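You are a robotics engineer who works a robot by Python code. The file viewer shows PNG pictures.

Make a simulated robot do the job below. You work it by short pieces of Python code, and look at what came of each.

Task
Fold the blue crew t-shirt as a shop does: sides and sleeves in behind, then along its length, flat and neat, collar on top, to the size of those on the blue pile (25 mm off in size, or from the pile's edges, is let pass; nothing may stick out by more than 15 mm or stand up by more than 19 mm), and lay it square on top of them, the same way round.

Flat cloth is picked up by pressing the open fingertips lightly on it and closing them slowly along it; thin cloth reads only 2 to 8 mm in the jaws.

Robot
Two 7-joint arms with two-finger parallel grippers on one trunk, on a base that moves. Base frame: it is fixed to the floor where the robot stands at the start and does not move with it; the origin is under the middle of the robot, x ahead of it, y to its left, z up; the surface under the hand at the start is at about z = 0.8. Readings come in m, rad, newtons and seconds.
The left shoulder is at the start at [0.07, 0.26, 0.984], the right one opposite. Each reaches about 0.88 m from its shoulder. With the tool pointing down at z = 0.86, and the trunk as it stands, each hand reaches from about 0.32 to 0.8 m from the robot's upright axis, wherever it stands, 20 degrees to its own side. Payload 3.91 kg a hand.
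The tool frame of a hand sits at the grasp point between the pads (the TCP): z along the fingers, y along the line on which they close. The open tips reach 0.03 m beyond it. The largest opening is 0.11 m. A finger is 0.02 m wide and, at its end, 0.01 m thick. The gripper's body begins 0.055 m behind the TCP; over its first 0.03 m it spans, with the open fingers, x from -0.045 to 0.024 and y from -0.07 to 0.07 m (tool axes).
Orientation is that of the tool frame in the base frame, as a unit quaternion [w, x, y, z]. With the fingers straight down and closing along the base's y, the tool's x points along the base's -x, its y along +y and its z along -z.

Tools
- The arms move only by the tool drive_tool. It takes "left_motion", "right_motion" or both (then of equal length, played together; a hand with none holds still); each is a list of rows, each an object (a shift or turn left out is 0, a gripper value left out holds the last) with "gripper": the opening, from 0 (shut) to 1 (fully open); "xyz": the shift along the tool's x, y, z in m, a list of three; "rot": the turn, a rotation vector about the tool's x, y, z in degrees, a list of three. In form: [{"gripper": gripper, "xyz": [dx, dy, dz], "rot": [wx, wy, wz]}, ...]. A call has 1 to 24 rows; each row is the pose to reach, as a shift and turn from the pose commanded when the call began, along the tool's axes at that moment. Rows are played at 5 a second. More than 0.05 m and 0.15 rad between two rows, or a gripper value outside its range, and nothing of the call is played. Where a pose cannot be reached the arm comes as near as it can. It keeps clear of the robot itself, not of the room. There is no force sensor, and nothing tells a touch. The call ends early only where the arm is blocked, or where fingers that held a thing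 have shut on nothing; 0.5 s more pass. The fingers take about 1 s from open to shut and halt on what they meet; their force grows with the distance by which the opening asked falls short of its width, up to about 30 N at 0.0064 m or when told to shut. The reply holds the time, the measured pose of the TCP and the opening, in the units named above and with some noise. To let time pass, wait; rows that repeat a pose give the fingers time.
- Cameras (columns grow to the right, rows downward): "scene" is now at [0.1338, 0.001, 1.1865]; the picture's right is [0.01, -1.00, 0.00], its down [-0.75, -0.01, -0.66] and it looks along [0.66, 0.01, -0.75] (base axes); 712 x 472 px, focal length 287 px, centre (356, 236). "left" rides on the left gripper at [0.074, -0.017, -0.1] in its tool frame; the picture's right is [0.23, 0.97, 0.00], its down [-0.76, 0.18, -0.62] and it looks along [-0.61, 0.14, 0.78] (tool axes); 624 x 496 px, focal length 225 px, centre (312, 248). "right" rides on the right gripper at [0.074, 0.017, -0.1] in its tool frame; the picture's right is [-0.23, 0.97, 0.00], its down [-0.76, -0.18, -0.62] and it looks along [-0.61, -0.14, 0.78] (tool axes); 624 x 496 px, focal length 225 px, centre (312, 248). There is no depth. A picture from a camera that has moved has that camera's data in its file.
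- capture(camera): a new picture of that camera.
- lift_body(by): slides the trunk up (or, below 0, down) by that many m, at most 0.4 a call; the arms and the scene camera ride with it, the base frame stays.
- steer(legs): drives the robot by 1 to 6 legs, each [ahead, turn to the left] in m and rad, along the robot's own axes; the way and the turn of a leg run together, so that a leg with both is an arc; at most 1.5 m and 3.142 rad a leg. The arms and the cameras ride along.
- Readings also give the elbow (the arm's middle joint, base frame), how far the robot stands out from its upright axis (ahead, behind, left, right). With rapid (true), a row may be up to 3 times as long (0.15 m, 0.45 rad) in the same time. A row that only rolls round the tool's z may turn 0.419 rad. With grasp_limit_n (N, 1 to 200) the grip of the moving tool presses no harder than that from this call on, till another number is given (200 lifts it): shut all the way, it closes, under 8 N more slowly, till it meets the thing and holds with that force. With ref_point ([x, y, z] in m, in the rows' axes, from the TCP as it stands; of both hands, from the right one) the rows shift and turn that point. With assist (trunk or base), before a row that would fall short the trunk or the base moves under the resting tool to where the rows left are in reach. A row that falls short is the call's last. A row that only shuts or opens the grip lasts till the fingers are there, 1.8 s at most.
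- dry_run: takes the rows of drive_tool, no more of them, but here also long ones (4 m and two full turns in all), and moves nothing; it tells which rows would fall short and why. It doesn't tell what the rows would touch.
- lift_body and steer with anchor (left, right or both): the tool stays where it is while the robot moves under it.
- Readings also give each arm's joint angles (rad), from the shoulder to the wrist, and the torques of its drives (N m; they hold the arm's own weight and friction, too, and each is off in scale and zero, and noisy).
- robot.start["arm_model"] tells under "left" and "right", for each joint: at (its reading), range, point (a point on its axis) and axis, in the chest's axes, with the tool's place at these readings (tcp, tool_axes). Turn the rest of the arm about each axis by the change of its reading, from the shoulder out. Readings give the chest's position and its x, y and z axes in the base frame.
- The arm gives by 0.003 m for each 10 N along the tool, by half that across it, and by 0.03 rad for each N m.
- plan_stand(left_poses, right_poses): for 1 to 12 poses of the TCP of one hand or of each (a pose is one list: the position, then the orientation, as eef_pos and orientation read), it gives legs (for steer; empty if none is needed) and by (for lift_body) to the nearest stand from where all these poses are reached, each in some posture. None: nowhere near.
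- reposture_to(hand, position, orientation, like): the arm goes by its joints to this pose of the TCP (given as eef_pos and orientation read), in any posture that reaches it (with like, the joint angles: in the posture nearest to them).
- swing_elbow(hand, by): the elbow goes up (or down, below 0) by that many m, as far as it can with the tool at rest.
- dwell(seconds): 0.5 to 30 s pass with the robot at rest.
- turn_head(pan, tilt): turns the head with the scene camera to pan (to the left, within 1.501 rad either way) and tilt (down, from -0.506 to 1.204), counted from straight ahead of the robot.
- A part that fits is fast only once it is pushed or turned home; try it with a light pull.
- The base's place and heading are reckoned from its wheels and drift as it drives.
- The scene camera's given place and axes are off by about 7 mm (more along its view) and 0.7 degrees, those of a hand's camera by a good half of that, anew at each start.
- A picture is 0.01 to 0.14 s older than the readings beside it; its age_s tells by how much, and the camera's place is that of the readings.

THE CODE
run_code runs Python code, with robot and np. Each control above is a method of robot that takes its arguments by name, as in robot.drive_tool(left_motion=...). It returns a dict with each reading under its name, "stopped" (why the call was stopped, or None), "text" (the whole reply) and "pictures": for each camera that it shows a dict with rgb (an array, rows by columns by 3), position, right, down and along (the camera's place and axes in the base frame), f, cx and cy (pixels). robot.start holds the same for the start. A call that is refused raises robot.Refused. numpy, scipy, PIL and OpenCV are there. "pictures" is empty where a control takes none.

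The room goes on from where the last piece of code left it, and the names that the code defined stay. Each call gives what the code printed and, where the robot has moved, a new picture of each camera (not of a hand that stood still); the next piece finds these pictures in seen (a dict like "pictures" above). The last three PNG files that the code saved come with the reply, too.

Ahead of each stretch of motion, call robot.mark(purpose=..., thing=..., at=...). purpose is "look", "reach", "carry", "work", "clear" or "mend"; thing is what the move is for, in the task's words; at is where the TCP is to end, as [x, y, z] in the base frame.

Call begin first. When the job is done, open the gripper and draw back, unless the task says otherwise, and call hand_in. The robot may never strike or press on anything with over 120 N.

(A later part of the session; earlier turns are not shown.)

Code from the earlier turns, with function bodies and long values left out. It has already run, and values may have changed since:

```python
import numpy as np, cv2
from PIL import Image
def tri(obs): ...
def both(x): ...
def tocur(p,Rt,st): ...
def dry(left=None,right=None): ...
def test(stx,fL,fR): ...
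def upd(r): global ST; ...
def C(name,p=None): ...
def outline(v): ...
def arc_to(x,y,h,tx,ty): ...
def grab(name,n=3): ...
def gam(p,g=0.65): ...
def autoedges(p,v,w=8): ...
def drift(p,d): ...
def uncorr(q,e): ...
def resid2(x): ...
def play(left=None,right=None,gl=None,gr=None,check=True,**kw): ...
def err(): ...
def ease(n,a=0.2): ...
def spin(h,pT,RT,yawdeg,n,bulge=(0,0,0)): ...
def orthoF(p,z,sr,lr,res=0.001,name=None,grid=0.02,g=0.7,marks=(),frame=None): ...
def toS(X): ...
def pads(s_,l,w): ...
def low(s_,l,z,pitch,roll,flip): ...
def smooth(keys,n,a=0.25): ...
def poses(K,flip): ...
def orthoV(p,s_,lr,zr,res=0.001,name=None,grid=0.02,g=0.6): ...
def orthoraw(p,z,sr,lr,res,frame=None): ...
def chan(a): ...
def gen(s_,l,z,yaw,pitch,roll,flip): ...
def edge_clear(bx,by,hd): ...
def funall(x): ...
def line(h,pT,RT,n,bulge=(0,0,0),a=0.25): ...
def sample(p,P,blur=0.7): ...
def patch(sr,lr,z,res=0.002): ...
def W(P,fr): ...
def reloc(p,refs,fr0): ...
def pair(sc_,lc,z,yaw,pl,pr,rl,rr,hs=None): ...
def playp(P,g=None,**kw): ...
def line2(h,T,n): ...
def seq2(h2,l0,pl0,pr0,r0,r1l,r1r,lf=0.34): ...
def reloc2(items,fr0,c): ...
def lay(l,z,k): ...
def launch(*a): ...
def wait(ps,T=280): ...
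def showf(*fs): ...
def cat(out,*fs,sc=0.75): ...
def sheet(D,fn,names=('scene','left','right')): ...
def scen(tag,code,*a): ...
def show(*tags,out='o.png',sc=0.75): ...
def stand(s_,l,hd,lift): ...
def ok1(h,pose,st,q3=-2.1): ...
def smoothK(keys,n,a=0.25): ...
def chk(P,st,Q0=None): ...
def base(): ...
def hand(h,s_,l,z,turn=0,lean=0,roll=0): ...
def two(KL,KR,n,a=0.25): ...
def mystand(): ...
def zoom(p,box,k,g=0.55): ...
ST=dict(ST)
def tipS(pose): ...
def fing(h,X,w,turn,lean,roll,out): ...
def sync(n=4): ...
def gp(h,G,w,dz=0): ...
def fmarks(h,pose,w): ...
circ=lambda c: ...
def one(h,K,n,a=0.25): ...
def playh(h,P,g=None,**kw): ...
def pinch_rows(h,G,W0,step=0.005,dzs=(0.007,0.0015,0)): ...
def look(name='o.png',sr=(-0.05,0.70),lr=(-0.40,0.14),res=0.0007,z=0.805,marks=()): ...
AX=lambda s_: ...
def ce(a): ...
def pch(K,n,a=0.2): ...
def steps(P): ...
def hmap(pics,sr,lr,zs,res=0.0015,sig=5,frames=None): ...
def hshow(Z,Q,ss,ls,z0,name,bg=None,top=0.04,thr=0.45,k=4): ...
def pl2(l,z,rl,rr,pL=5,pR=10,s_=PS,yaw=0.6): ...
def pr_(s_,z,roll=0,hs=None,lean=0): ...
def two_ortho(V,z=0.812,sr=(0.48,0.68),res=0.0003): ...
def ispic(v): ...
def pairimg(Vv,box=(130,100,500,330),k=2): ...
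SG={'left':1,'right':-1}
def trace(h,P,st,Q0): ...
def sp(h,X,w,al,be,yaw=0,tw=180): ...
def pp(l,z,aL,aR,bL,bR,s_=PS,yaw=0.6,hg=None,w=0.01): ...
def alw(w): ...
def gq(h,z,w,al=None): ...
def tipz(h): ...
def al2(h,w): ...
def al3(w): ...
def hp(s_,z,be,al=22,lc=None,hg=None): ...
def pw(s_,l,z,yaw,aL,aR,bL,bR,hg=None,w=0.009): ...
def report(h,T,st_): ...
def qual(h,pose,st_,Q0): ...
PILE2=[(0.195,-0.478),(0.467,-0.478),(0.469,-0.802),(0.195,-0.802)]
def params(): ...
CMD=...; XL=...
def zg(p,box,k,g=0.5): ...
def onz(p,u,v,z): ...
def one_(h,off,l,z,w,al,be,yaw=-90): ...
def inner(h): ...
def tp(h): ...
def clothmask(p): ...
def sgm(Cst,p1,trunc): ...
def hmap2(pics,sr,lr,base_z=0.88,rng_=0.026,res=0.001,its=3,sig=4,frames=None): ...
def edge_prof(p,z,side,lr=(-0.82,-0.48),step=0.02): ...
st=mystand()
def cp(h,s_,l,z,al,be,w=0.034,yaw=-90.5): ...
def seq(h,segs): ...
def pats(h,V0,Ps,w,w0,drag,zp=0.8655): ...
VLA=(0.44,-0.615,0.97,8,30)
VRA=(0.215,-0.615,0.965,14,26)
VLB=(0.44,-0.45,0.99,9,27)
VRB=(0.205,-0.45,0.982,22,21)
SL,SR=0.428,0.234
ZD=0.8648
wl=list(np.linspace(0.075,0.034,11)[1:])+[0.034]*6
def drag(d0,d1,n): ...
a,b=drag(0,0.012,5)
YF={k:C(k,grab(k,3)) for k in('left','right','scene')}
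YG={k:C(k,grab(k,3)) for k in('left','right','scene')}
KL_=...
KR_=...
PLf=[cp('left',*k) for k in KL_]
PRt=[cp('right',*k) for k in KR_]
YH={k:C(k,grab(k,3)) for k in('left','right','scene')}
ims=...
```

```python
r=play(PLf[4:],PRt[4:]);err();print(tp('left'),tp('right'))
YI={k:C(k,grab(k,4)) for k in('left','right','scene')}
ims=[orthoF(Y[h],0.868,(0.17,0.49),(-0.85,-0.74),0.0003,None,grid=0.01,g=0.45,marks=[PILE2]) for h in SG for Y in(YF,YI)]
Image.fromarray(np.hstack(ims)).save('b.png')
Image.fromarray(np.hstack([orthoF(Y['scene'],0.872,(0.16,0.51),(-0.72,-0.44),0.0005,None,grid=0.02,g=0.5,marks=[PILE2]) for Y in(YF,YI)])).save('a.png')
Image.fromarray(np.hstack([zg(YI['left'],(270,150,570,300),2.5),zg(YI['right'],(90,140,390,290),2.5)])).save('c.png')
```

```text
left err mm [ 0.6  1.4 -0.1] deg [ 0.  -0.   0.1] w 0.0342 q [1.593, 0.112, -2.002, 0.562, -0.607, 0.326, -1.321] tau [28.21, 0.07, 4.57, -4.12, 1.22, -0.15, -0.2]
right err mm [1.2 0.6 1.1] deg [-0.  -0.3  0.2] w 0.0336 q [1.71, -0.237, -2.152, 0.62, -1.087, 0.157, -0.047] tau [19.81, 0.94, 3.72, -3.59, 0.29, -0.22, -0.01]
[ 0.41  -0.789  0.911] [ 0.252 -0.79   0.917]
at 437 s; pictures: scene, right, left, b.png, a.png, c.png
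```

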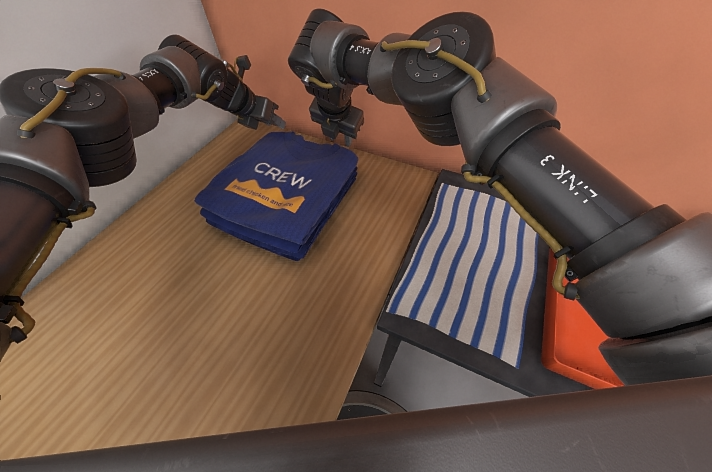

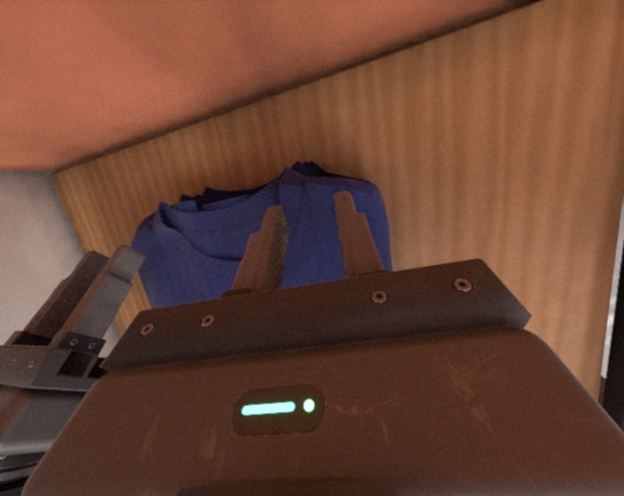

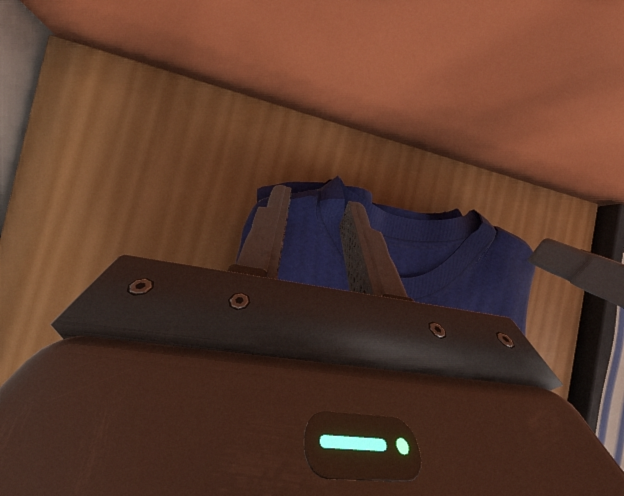

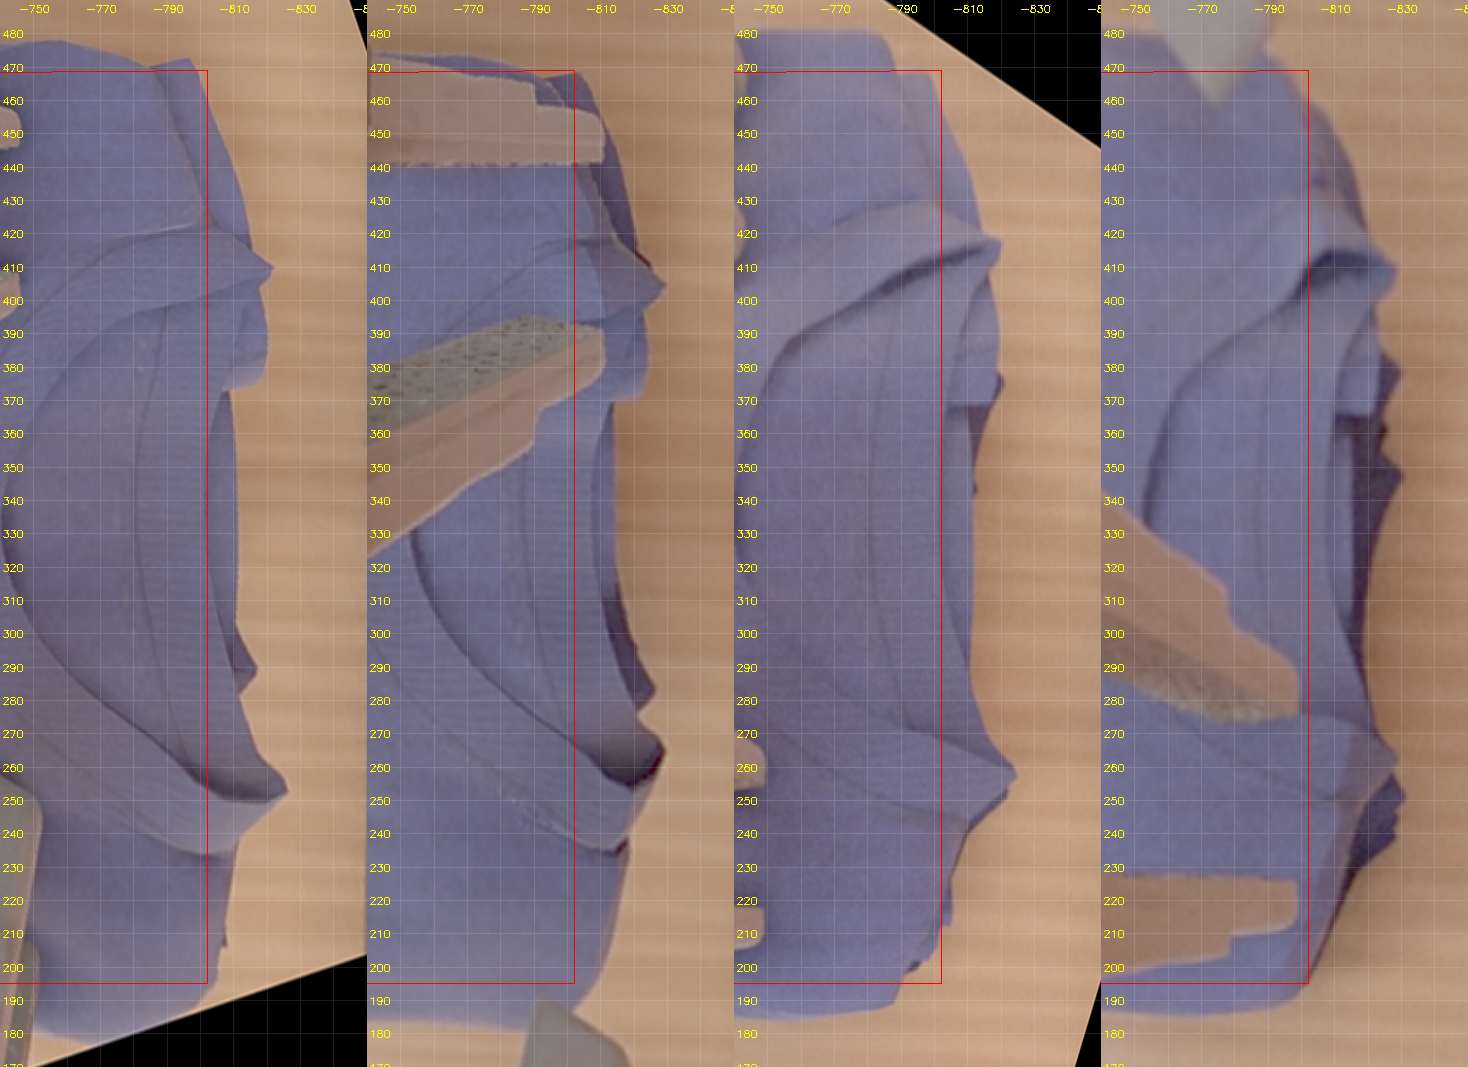

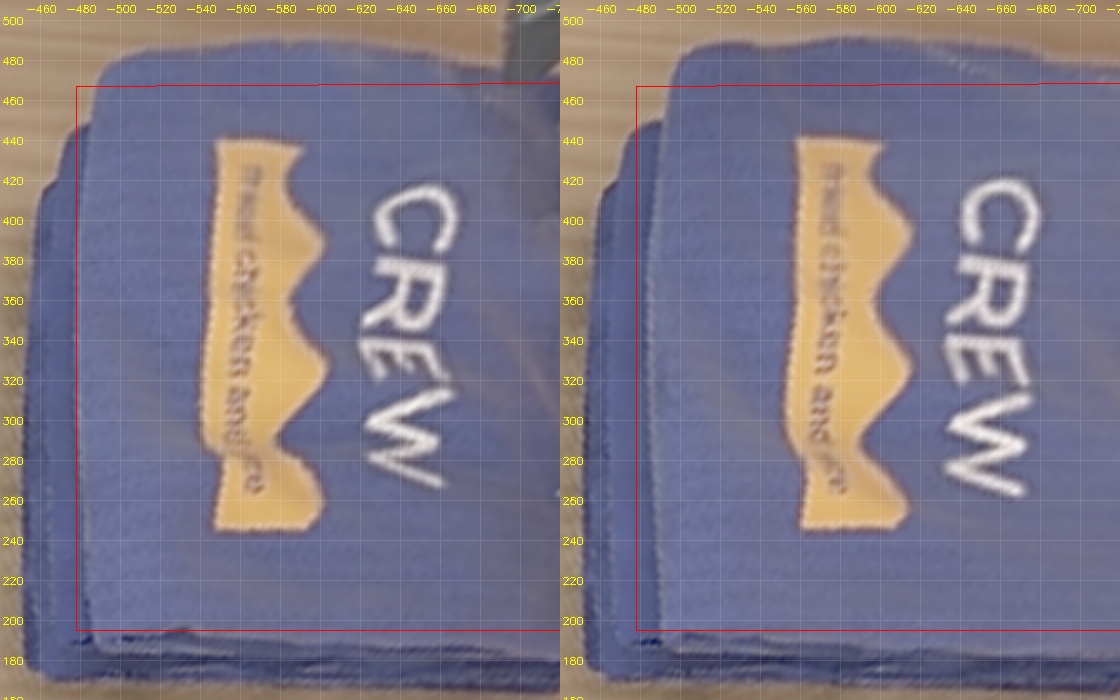

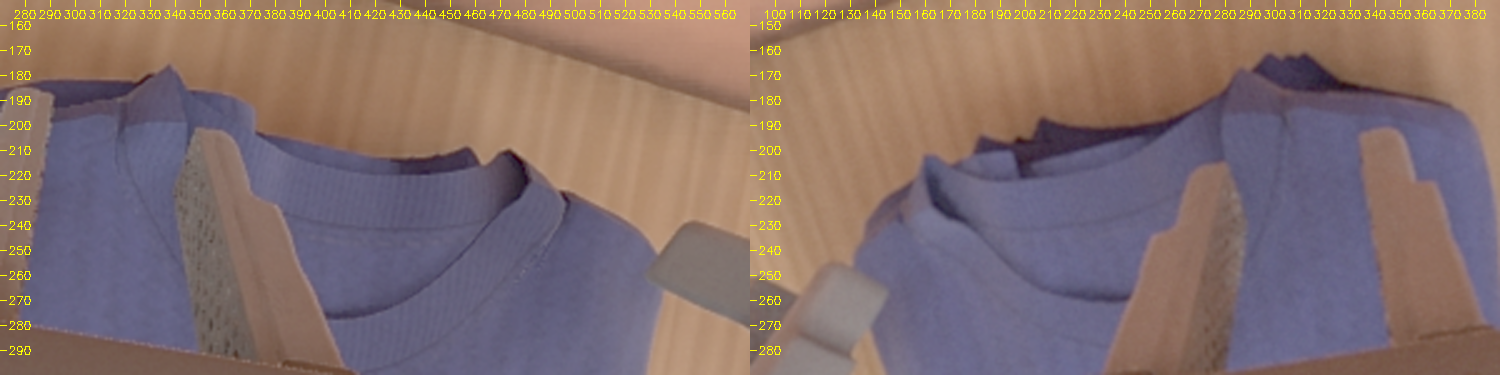

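```python
Z,Q,ss,ls=hmap2([YI['left'],YI['right']],(0.18,0.49),(-0.84,-0.70),base_z=0.875,rng_=0.02,sig=3);hshow(Z,Q,ss,ls,0.856,'a.png',top=0.045,thr=0.15,k=9)
for nm,obs in(('far tip',[(YI['left'],337.7,176),(YI['right'],160,211.5)]),('near tip',[(YI['left'],474,210),(YI['right'],287,177)])):
    X,e=tri(obs);print(nm,np.round(toS(X),4),e)
```

```text
far tip [ 0.406 -0.822  0.877] [array([-0.3,  5. ]), array([-2.8, -3.2])]
near tip [ 0.264 -0.825  0.868] [array([-0.6,  4.2]), array([-2.2, -4.4])]
at 437 s; pictures: a.png
```

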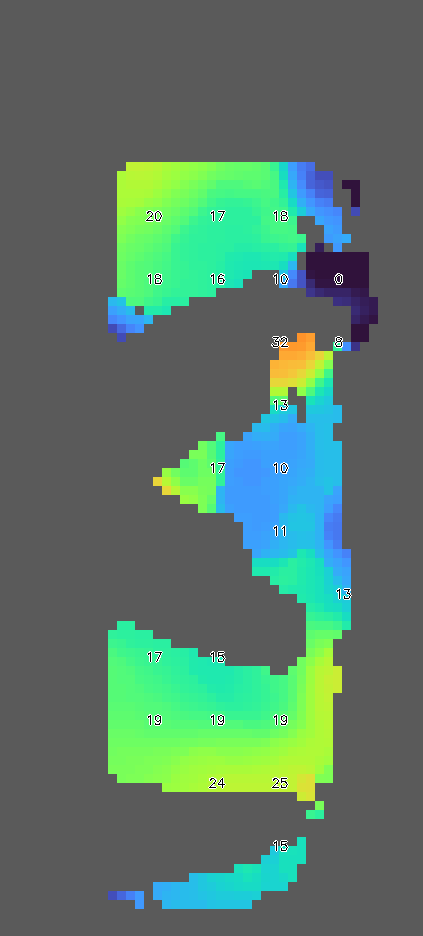

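```python
PL2=[cp('left',*k) for k in smooth([KL_[-1],(0.432,-0.73,0.945,4,35),VLA],11,0.3)];PR2=[cp('right',*k) for k in smooth([KR_[-1],(0.228,-0.73,0.942,11,25),VRA],11,0.3)]
VLC=(0.44,-0.46,0.985,9,27);VRC=(0.205,-0.46,0.98,22,21)
PL3=[cp('left',*k) for k in smooth([VLA,(0.44,-0.535,0.982,8,28),VLC],9,0.3)];PR3=[cp('right',*k) for k in smooth([VRA,(0.21,-0.535,0.977,18,24),VRC],9,0.3)]
robot.mark(purpose='clear',thing='blue crew t-shirt on the blue pile',at=[float(x) for x in PL3[-1][0]])
r=play(PL2,PR2);YJ={k:C(k,grab(k,5)) for k in('left','right')}
r=play(PL3,PR3);YK={k:C(k,grab(k,5)) for k in('left','right')}
pics=[YJ['left'],YJ['right'],YK['left'],YK['right']]
Z,Q,ss,ls=hmap2(pics,(0.18,0.49),(-0.83,-0.47),base_z=0.878,rng_=0.022);hshow(Z,Q,ss,ls,0.856,'a.png',top=0.045,thr=0.15,k=9)
ims=[orthoF(p,0.872,(0.16,0.51),(-0.86,-0.44),0.0006,None,grid=0.02,g=0.5,marks=[PILE2]) for p in pics]
Image.fromarray(np.vstack([np.hstack(ims[:2]),np.hstack(ims[2:])])).save('b.png')
for nm,p,z,side in(('far YJ',YJ['left'],0.875,'far'),('far YK',YK['left'],0.875,'far'),('near YJ',YJ['right'],0.868,'near')):print(nm,edge_prof(p,z,side))
```

```text
far YJ [None, None, None, 440.0, 440.2, 440.5, 480.2, 479.7, 478.7, 477.7, 477.5, 477.0, 475.5, 474.0, 473.0, None, None]
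far YK [458.7, 473.0, 472.5, 474.7, 476.5, 477.7, 481.0, None, None, None, None, None, None, None, None, None, None]
near YJ [None, None, None, 226.8, 183.3, 183.0, 184.0, 184.5, 184.8, 183.3, 183.8, 185.0, 185.5, 185.3, 184.3, None, None]
at 442 s; pictures: scene, right, left, a.png, b.png
```

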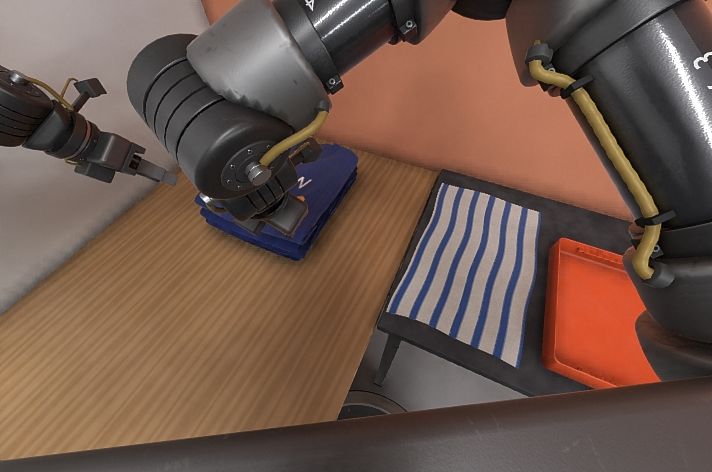

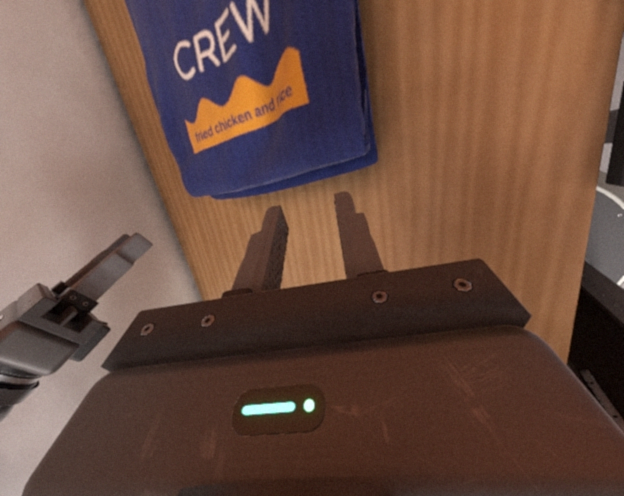

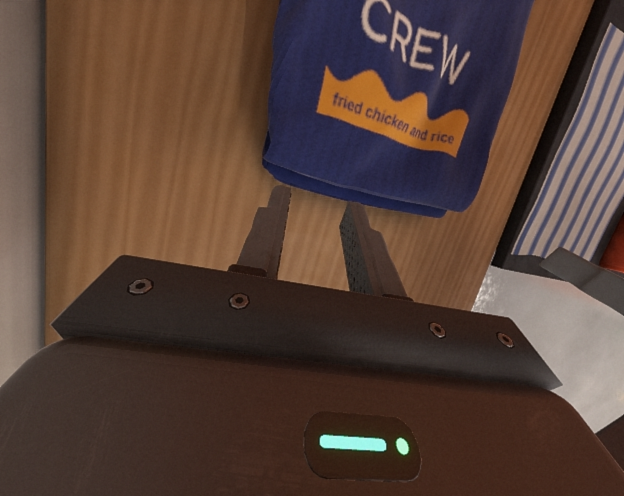

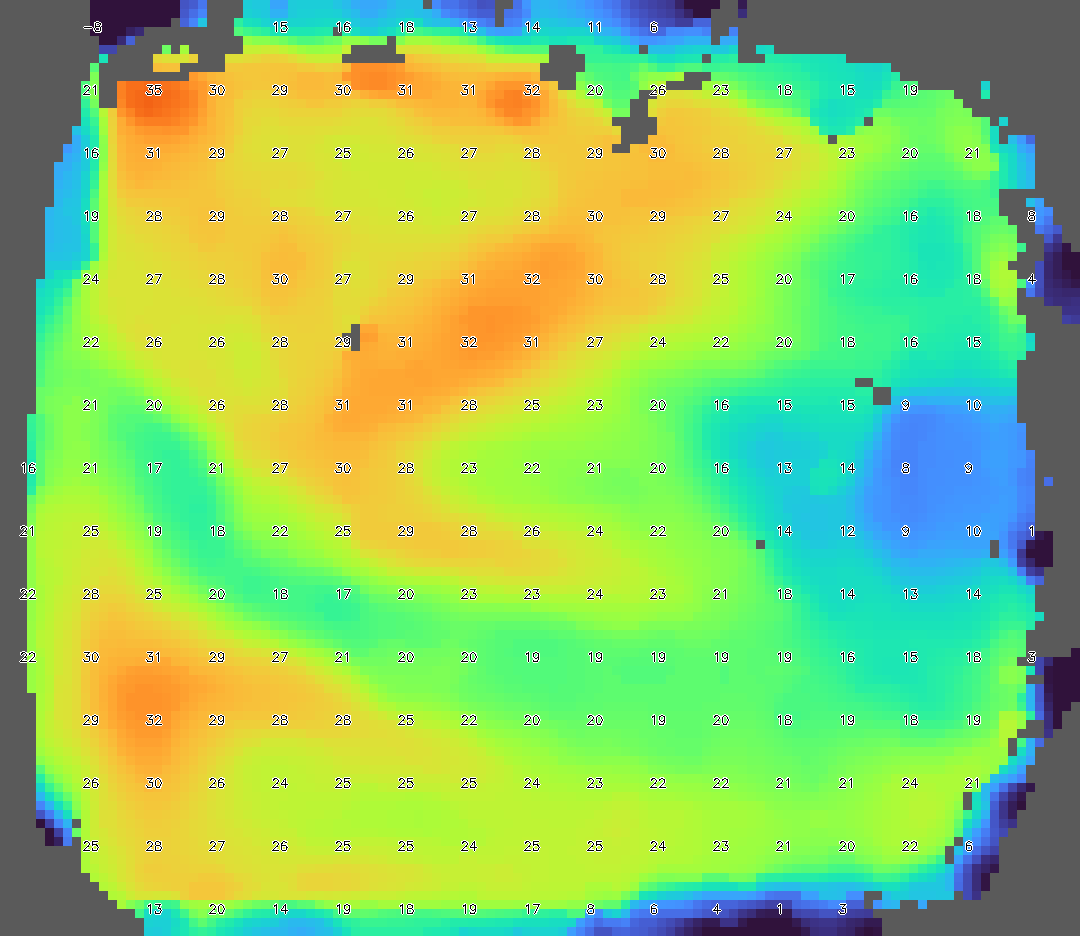

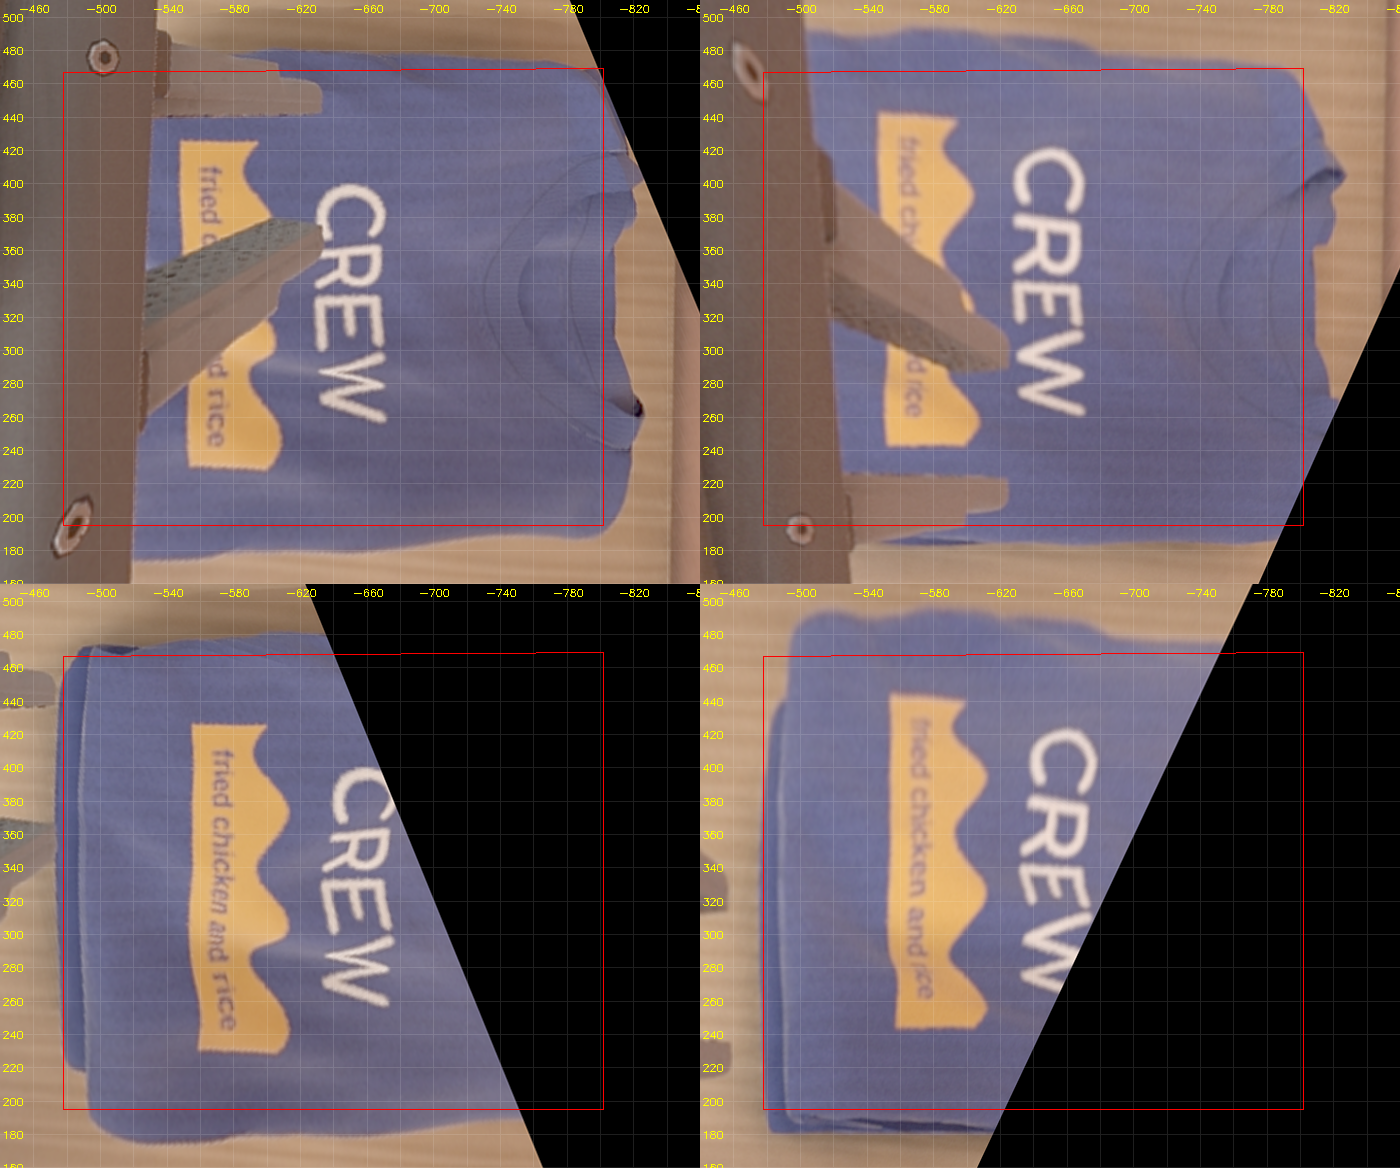

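```python
def pats2(h,V0,Ps,w,w0,zp):
    P=[];ws=[]
    for i,(s_,l,al,be,ds,dl) in enumerate(Ps):
        top=(s_-ds,l-dl,0.897,al,be);mid=(s_-ds*0.8,l-dl*0.8,0.876,al,be);dn=(s_,l,zp,al,be)
        if i==0:K=[V0,tuple(np.array(V0)*0.35+np.array(top)*0.65+[0,0,0.018,0,0]),top,mid,dn];n=11
        else:
            up=(prev[0],prev[1],0.897,prev[3],prev[4]);K=[prev,up,tuple((np.array(up)+top)/2+[0,0,0.011,0,0]),top,mid,dn];n=10
        KK_=list(smooth(K,n,0.3))+[np.array(dn)];wk=np.linspace(w0,w,8)[1:].tolist()+[w]*5 if i==0 else [w]*len(KK_)
        P+=[cp(h,*k,w=x) for k,x in zip(KK_,wk)];ws+=wk;prev=dn
    return P,ws,prev
WLp=0.072
PLf,wl,eL=pats2('left',VLC,[(0.417,-0.500,1,4,0,0.004),(0.413,-0.578,1,8,-0.004,0),(0.420,-0.62,1,12,-0.005,0)],WLp,0.034,0.8645)
PRt,wr,eR=pats2('right',VRC,[(0.240,-0.499,6,1,0,0.004),(0.243,-0.535,6,1,0,0),(0.283,-0.496,6,1,0,0.004)],0.034,0.034,0.8635)
PL2=[cp('left',*k,w=WLp) for k in smooth([eL,(0.421,-0.616,0.905,2,14),(0.43,-0.56,0.96,5,21),VLC],11,0.3)];PR2=[cp('right',*k) for k in smooth([eR,(0.278,-0.495,0.905,8,3),(0.24,-0.48,0.955,15,12),VRC],11,0.3)]
for h,P in(('left',PLf+PL2),('right',PRt+PR2)):
    s_=steps([CMD[h]]+P);print(len(P),max(x[0] for x in s_),max(x[1] for x in s_));report(h,trace(h,P,st,ST[h+'_joint angles']),st)
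def hull(pose):
    p,Rt=pose;g=[(x,y,z) for x in np.linspace(-0.045,0.024,5) for y in np.linspace(-0.07,0.07,8) for z in(-0.055,-0.085)]+[(x,y,z) for x in(0.06,0.104) for y in(-0.04,0,0.04) for z in(-0.095,-0.13)]+[(0.05*np.cos(a),0.05*np.sin(a),z) for a in np.arange(0,6.28,0.5) for z in(-0.15,-0.2,-0.25)]
    return p+np.array(g)@Rt.T
from scipy.spatial.distance import cdist
gap=min(cdist(hull(a),hull(b)).min() for a,b in zip(PLf+PL2,PRt+PR2));print('gap',gap)
if gap>0.025:
    robot.mark(purpose='work',thing='blue crew t-shirt: pat the fold edge flat',at=[float(x) for x in PLf[-1][0]])
    r=play(PLf,PRt,[x/0.11 for x in wl],None);err()
    if r is not None and not r['stopped']:
        robot.mark(purpose='clear',thing='blue crew t-shirt on the blue pile',at=[float(x) for x in PL2[-1][0]])
        r=play(PL2,PR2);YL={k:C(k,grab(k,6)) for k in('left','right')}
        Z1,Q1,ss1,ls1=hmap2([YL['left'],YL['right']],(0.18,0.49),(-0.70,-0.47),base_z=0.880,rng_=0.016);hshow(Z1,Q1,ss1,ls1,0.856,'a.png',top=0.045,thr=0.15,k=9)
        Image.fromarray(np.hstack([orthoF(p,0.872,(0.16,0.51),(-0.76,-0.44),0.0005,None,grid=0.02,g=0.5,marks=[PILE2]) for p in YL.values()])).save('b.png')
        print(edge_prof(YL['left'],0.875,'far'))
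```

```text
45 0.03 0.082
left err 0.0 margin 0.38 chest 0.103 end [ 2.01  0.97 -1.95  1.91 -0.98  0.15 -1.05]
45 0.021 0.086
right err 0.36 margin 0.03 chest 0.026 end [ 2.19 -0.27 -1.9   1.96 -1.09 -0.11  1.25]
gap 0.029077018922169618
left err mm [1.2 1.1 3. ] deg [-0.1 -0.1 -0. ] w 0.0713 q [1.705, 0.302, -2.035, 1.065, -1.042, 0.269, -1.241] tau [22.53, -1.67, 5.78, -2.17, 0.26, 0.38, -0.09]
right err mm [1.  0.4 2.5] deg [-0.1 -0.2  0.1] w 0.0336 q [1.772, -0.4, -2.044, 1.098, -1.058, 0.34, 0.518] tau [14.88, 1.93, 6.26, -1.83, 0.04, 0.23, 0.03]
[458.2, 473.5, 472.7, 476.7, 477.7, 480.2, 480.7, None, None, None, None, None, None, None, None, None, None]
at 453 s; pictures: scene, left, a.png, b.png
```

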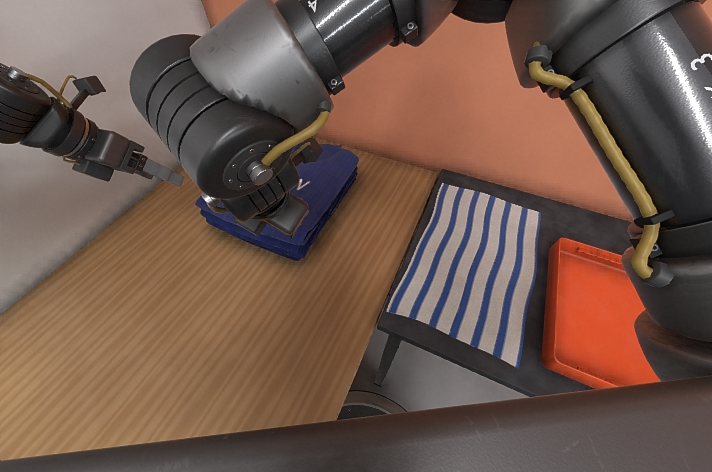

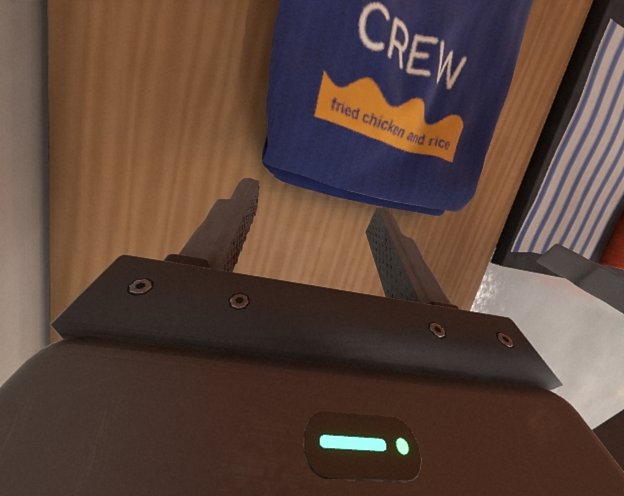

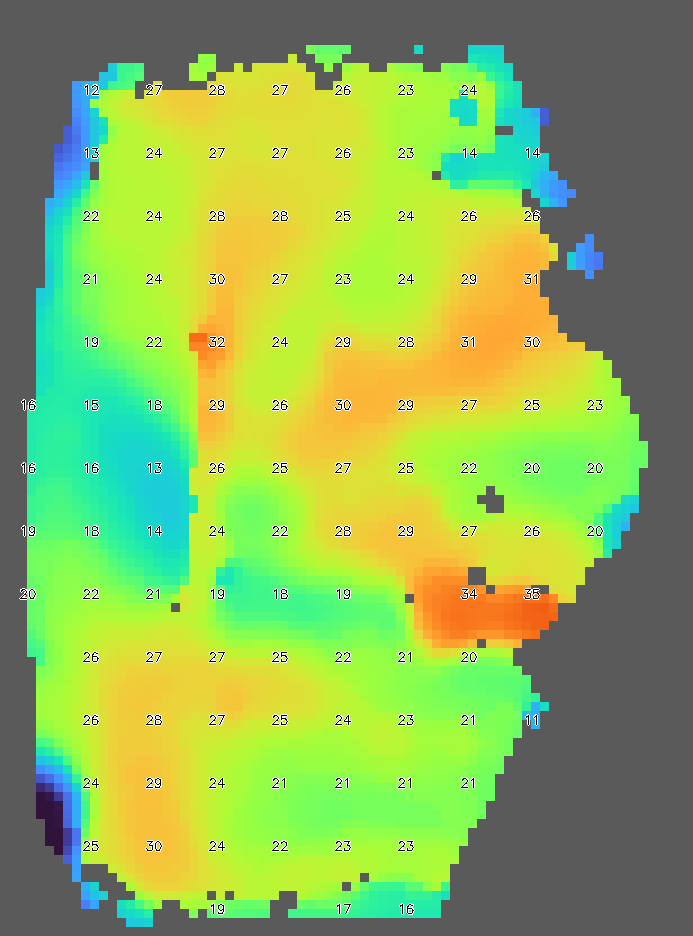

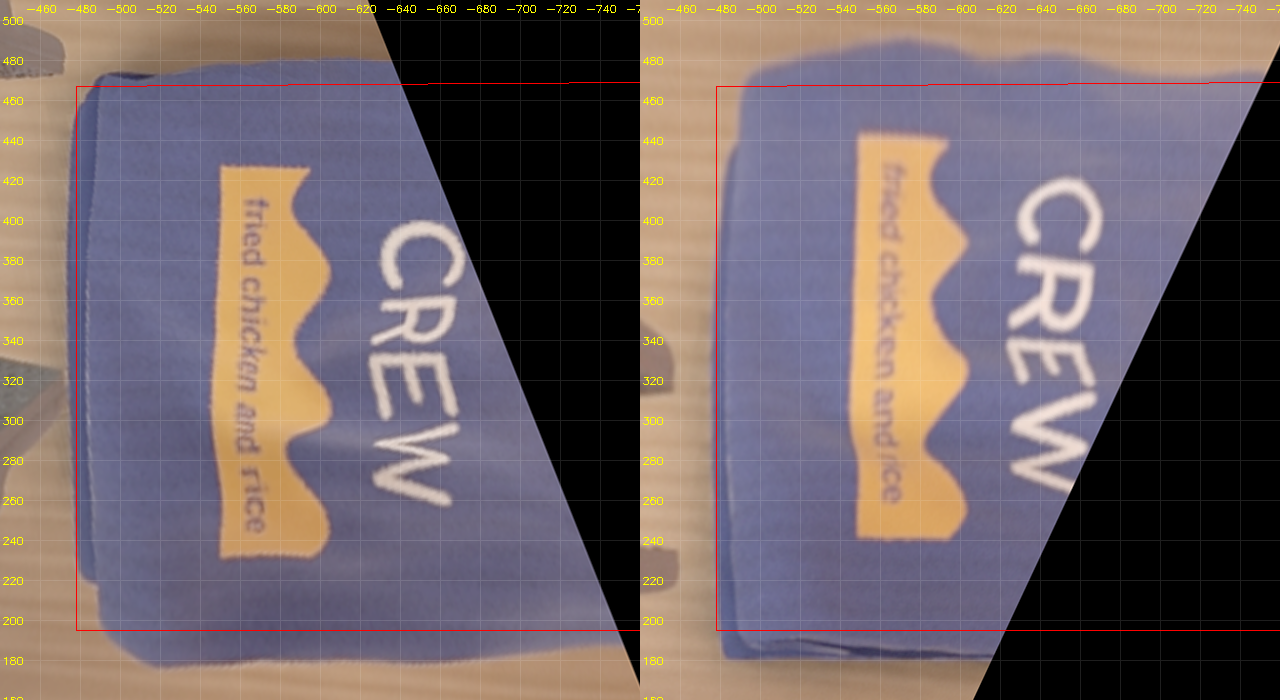

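```python
ws=np.linspace(0,1,11)[1:]
KL_=smooth([VLC,(0.425,-0.42,1.01,9,27),(0.40,-0.36,1.04,9,27)],12,0.3);KR_=smooth([VRC,(0.14,-0.48,1.01,19,21),(0.05,-0.51,1.04,15,21)],12,0.3)
wl=list(0.072+ws*0.038)+[0.11]*2;wr=list(0.034+ws*0.076)+[0.11]*2
PLf=[cp('left',*k,w=0.072) for k in KL_];PRt=[cp('right',*k) for k in KR_]
for h,P in(('left',PLf),('right',PRt)):report(h,trace(h,P,st,ST[h+'_joint angles']),st)
robot.mark(purpose='clear',thing='blue crew t-shirt on the blue pile',at=[float(x) for x in PLf[-1][0]])
r=play(PLf,PRt,[min(1,x/0.11) for x in wl],[min(1,x/0.11) for x in wr]);err()
YM={k:C(k,grab(k,6)) for k in('left','right','scene')}
Image.fromarray(zg(YM['scene'],(170,100,400,290),5,0.55)).save('b.png')
Image.fromarray(np.hstack([zoom(YM['left'],(260,0,560,200),2.6,0.5),zoom(YM['right'],(60,0,360,200),2.6,0.5)])).save('a.png')
```

```text
left err 0.0 margin 0.24 chest 0.168 end [ 2.3   1.16 -1.97  2.27 -1.11  0.23 -0.85]
right err 0.0 margin 0.14 chest 0.026 end [ 2.44  0.07 -1.95  2.37 -1.01  0.04  1.23]
left err mm [-0.1  0.9  0.3] deg [-0.  -0.   0.3] w 0.1096 q [2.168, 1.182, -1.782, 2.274, -1.203, 0.234, -0.846] tau [12.52, -7.16, 6.88, -4.53, 0.93, -0.38, -0.15]
right err mm [0.1 0.2 0.5] deg [-0.  -0.1  0. ] w 0.1096 q [2.297, 0.115, -1.77, 2.372, -1.23, 0.054, 1.243] tau [11.94, 2.71, 6.86, -3.19, -0.54, -0.21, 0.06]
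at 456 s; pictures: scene, right, left, b.png, a.png
```

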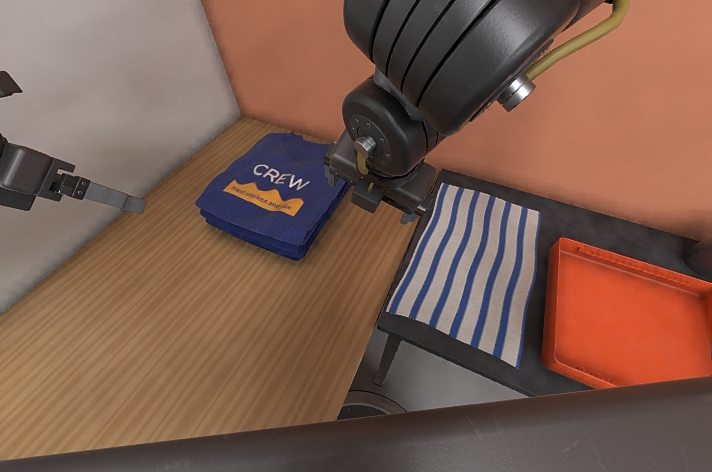

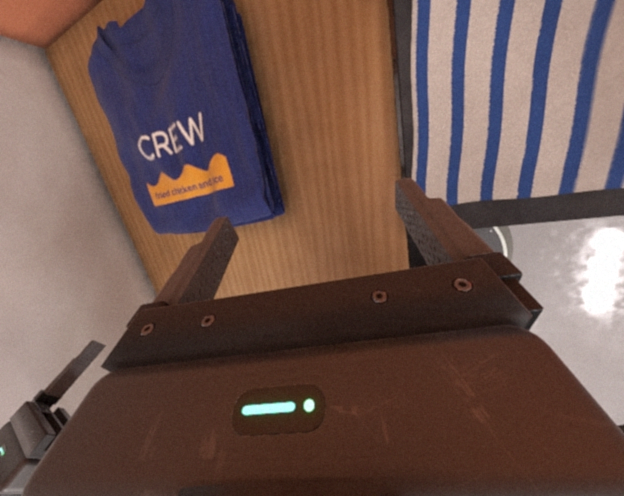

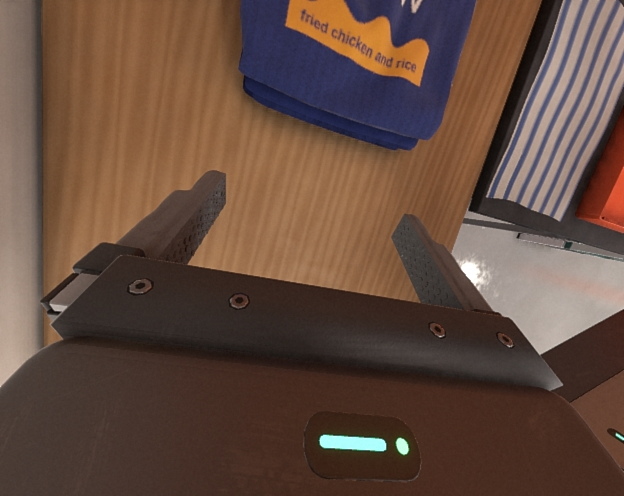

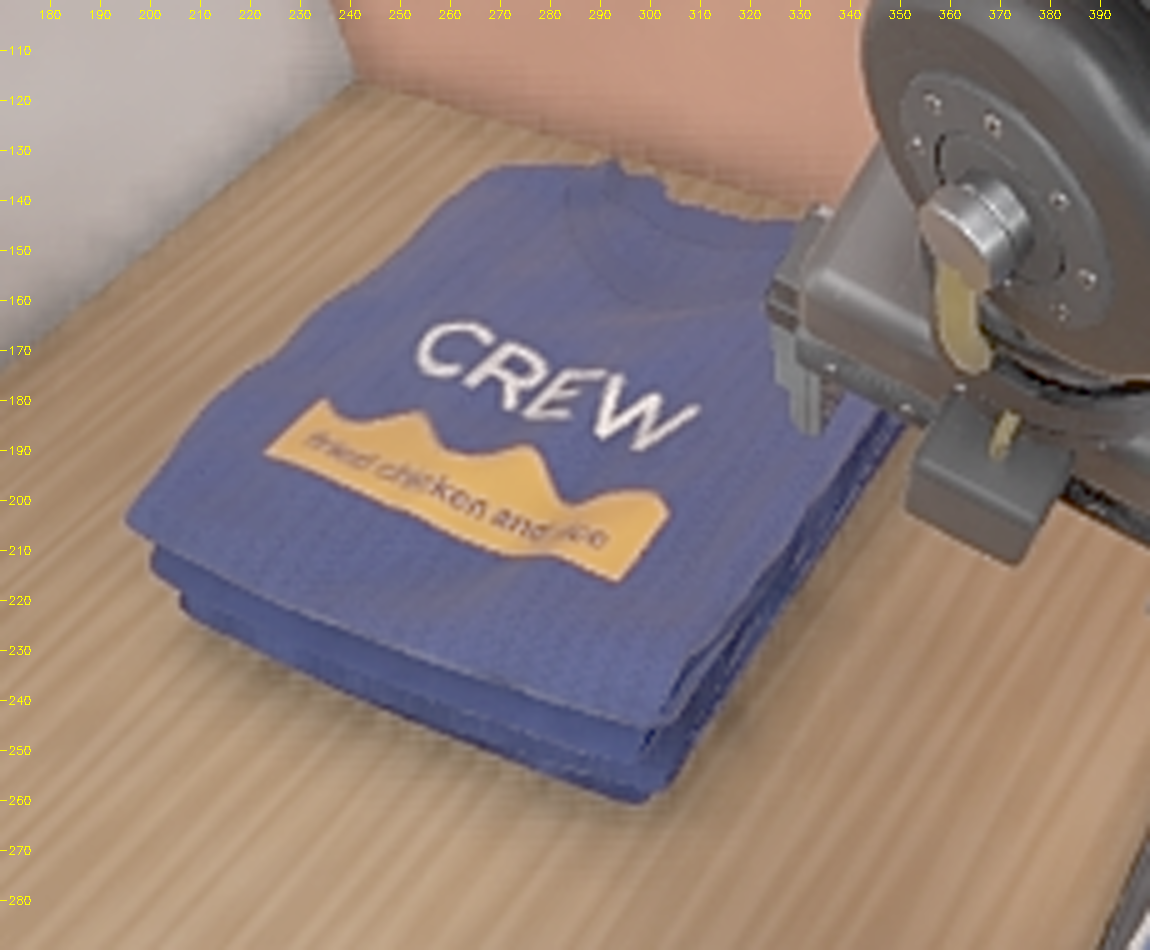

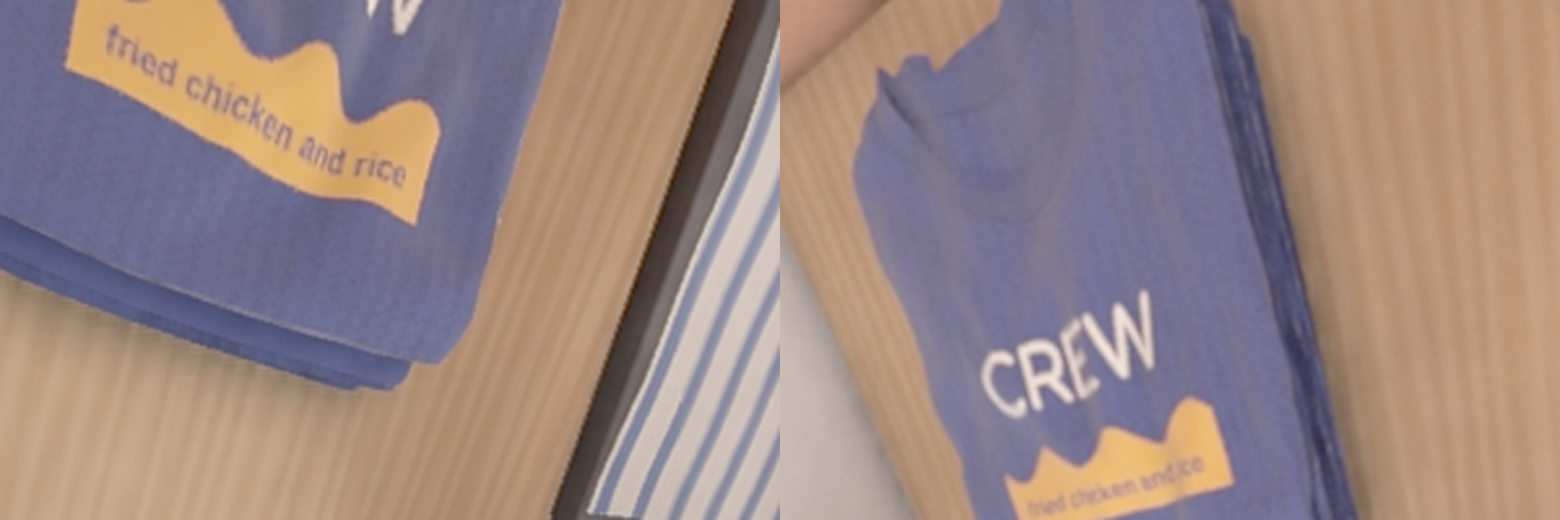

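```python
pics=[YL['left'],YL['right'],YM['left'],YM['right'],YM['scene']]
Z,Q,ss,ls=hmap2(pics,(0.18,0.49),(-0.83,-0.47),base_z=0.878,rng_=0.02);hshow(Z,Q,ss,ls,0.856,'a.png',top=0.045,thr=0.15,k=9)
A,B_=np.meshgrid(ss,ls,indexing='ij');ok=(Q>0.25)&(A>0.195)&(A<0.47)&(B_<-0.49)&(B_>-0.805);print('heights mm (5,50,95,99 pct)',np.round((np.percentile(Z[ok],[5,50,95,99])-0.856)*1e3,1),ok.mean().round(2))
a=XL['scene']['rgb'].astype(np.float32).mean(-1)[252:270,270:315];b=YM['scene']['rgb'].astype(np.float32).mean(-1)[252:270,270:315]
Image.fromarray(np.hstack([zoom(XL['scene'],(240,225,330,275),8,0.5),zoom(YM['scene'],(240,225,330,275),8,0.5)])).save('b.png')
print([np.round(tipS(CMD[h]),3) for h in CMD],ST['left_grip_width'],ST['right_grip_width'])
```

```text
heights mm (5,50,95,99 pct) [ 5.7 20.7 28.6 30.5] 0.68
[array([ 0.4  , -0.36 ,  1.051]), array([ 0.05, -0.51,  1.05])] 0.1096 0.1096
at 456 s; pictures: a.png, b.png
```

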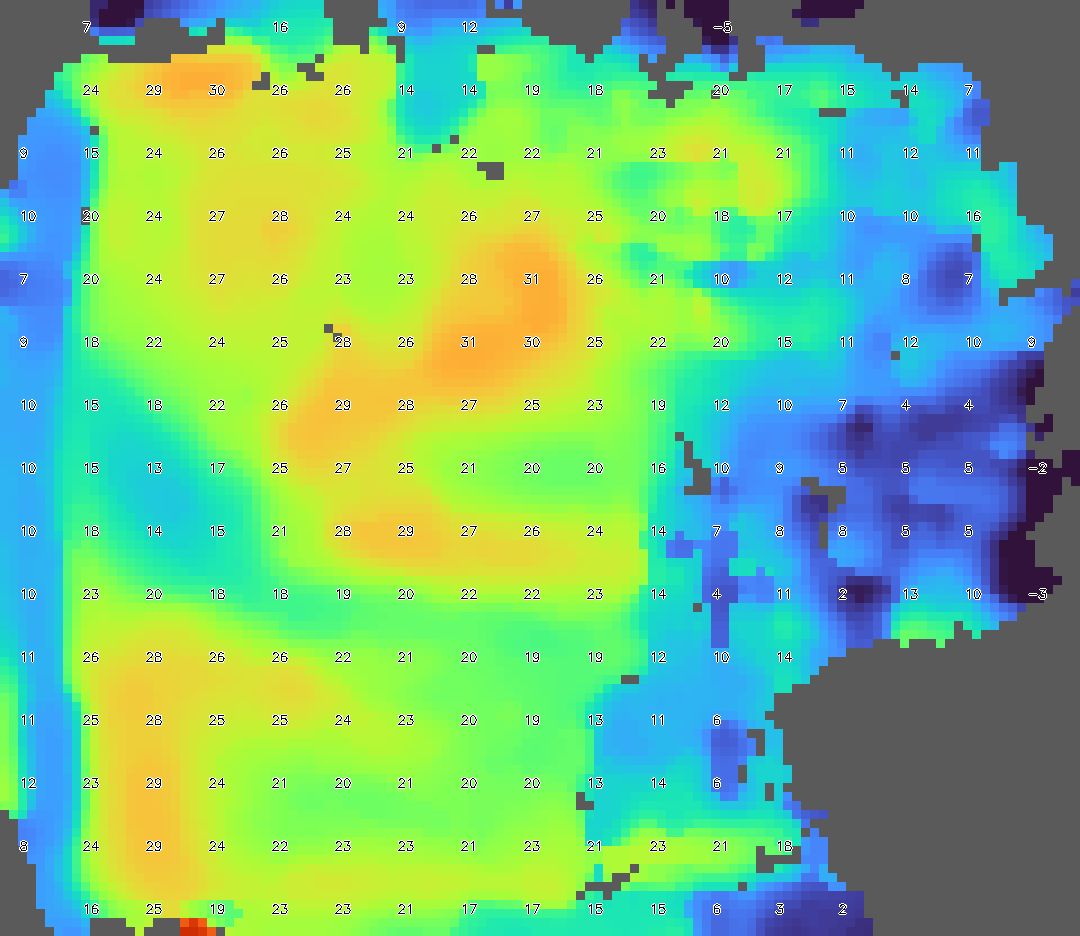

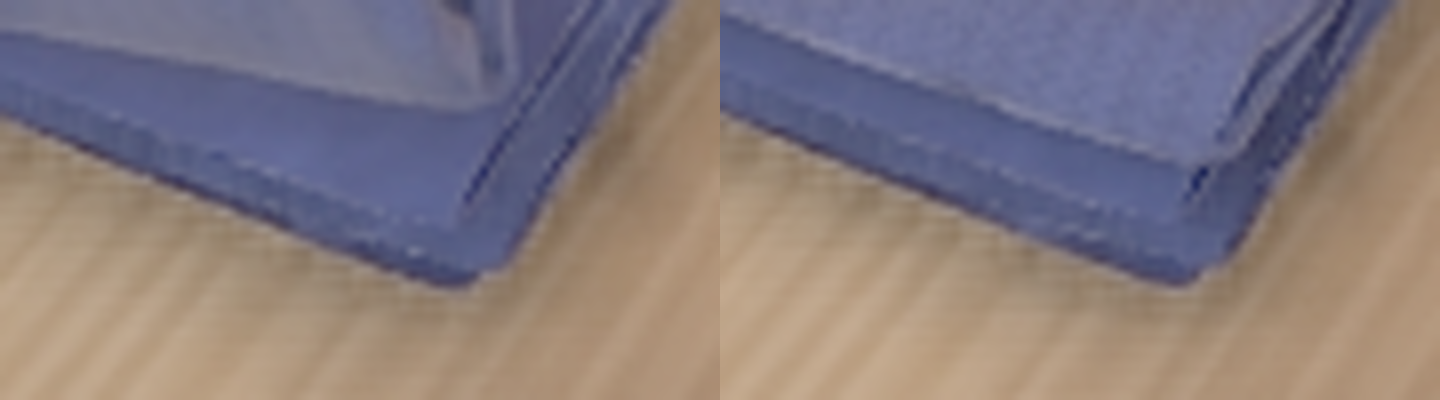

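Request:
hand_in()

```text
Handed in.
```

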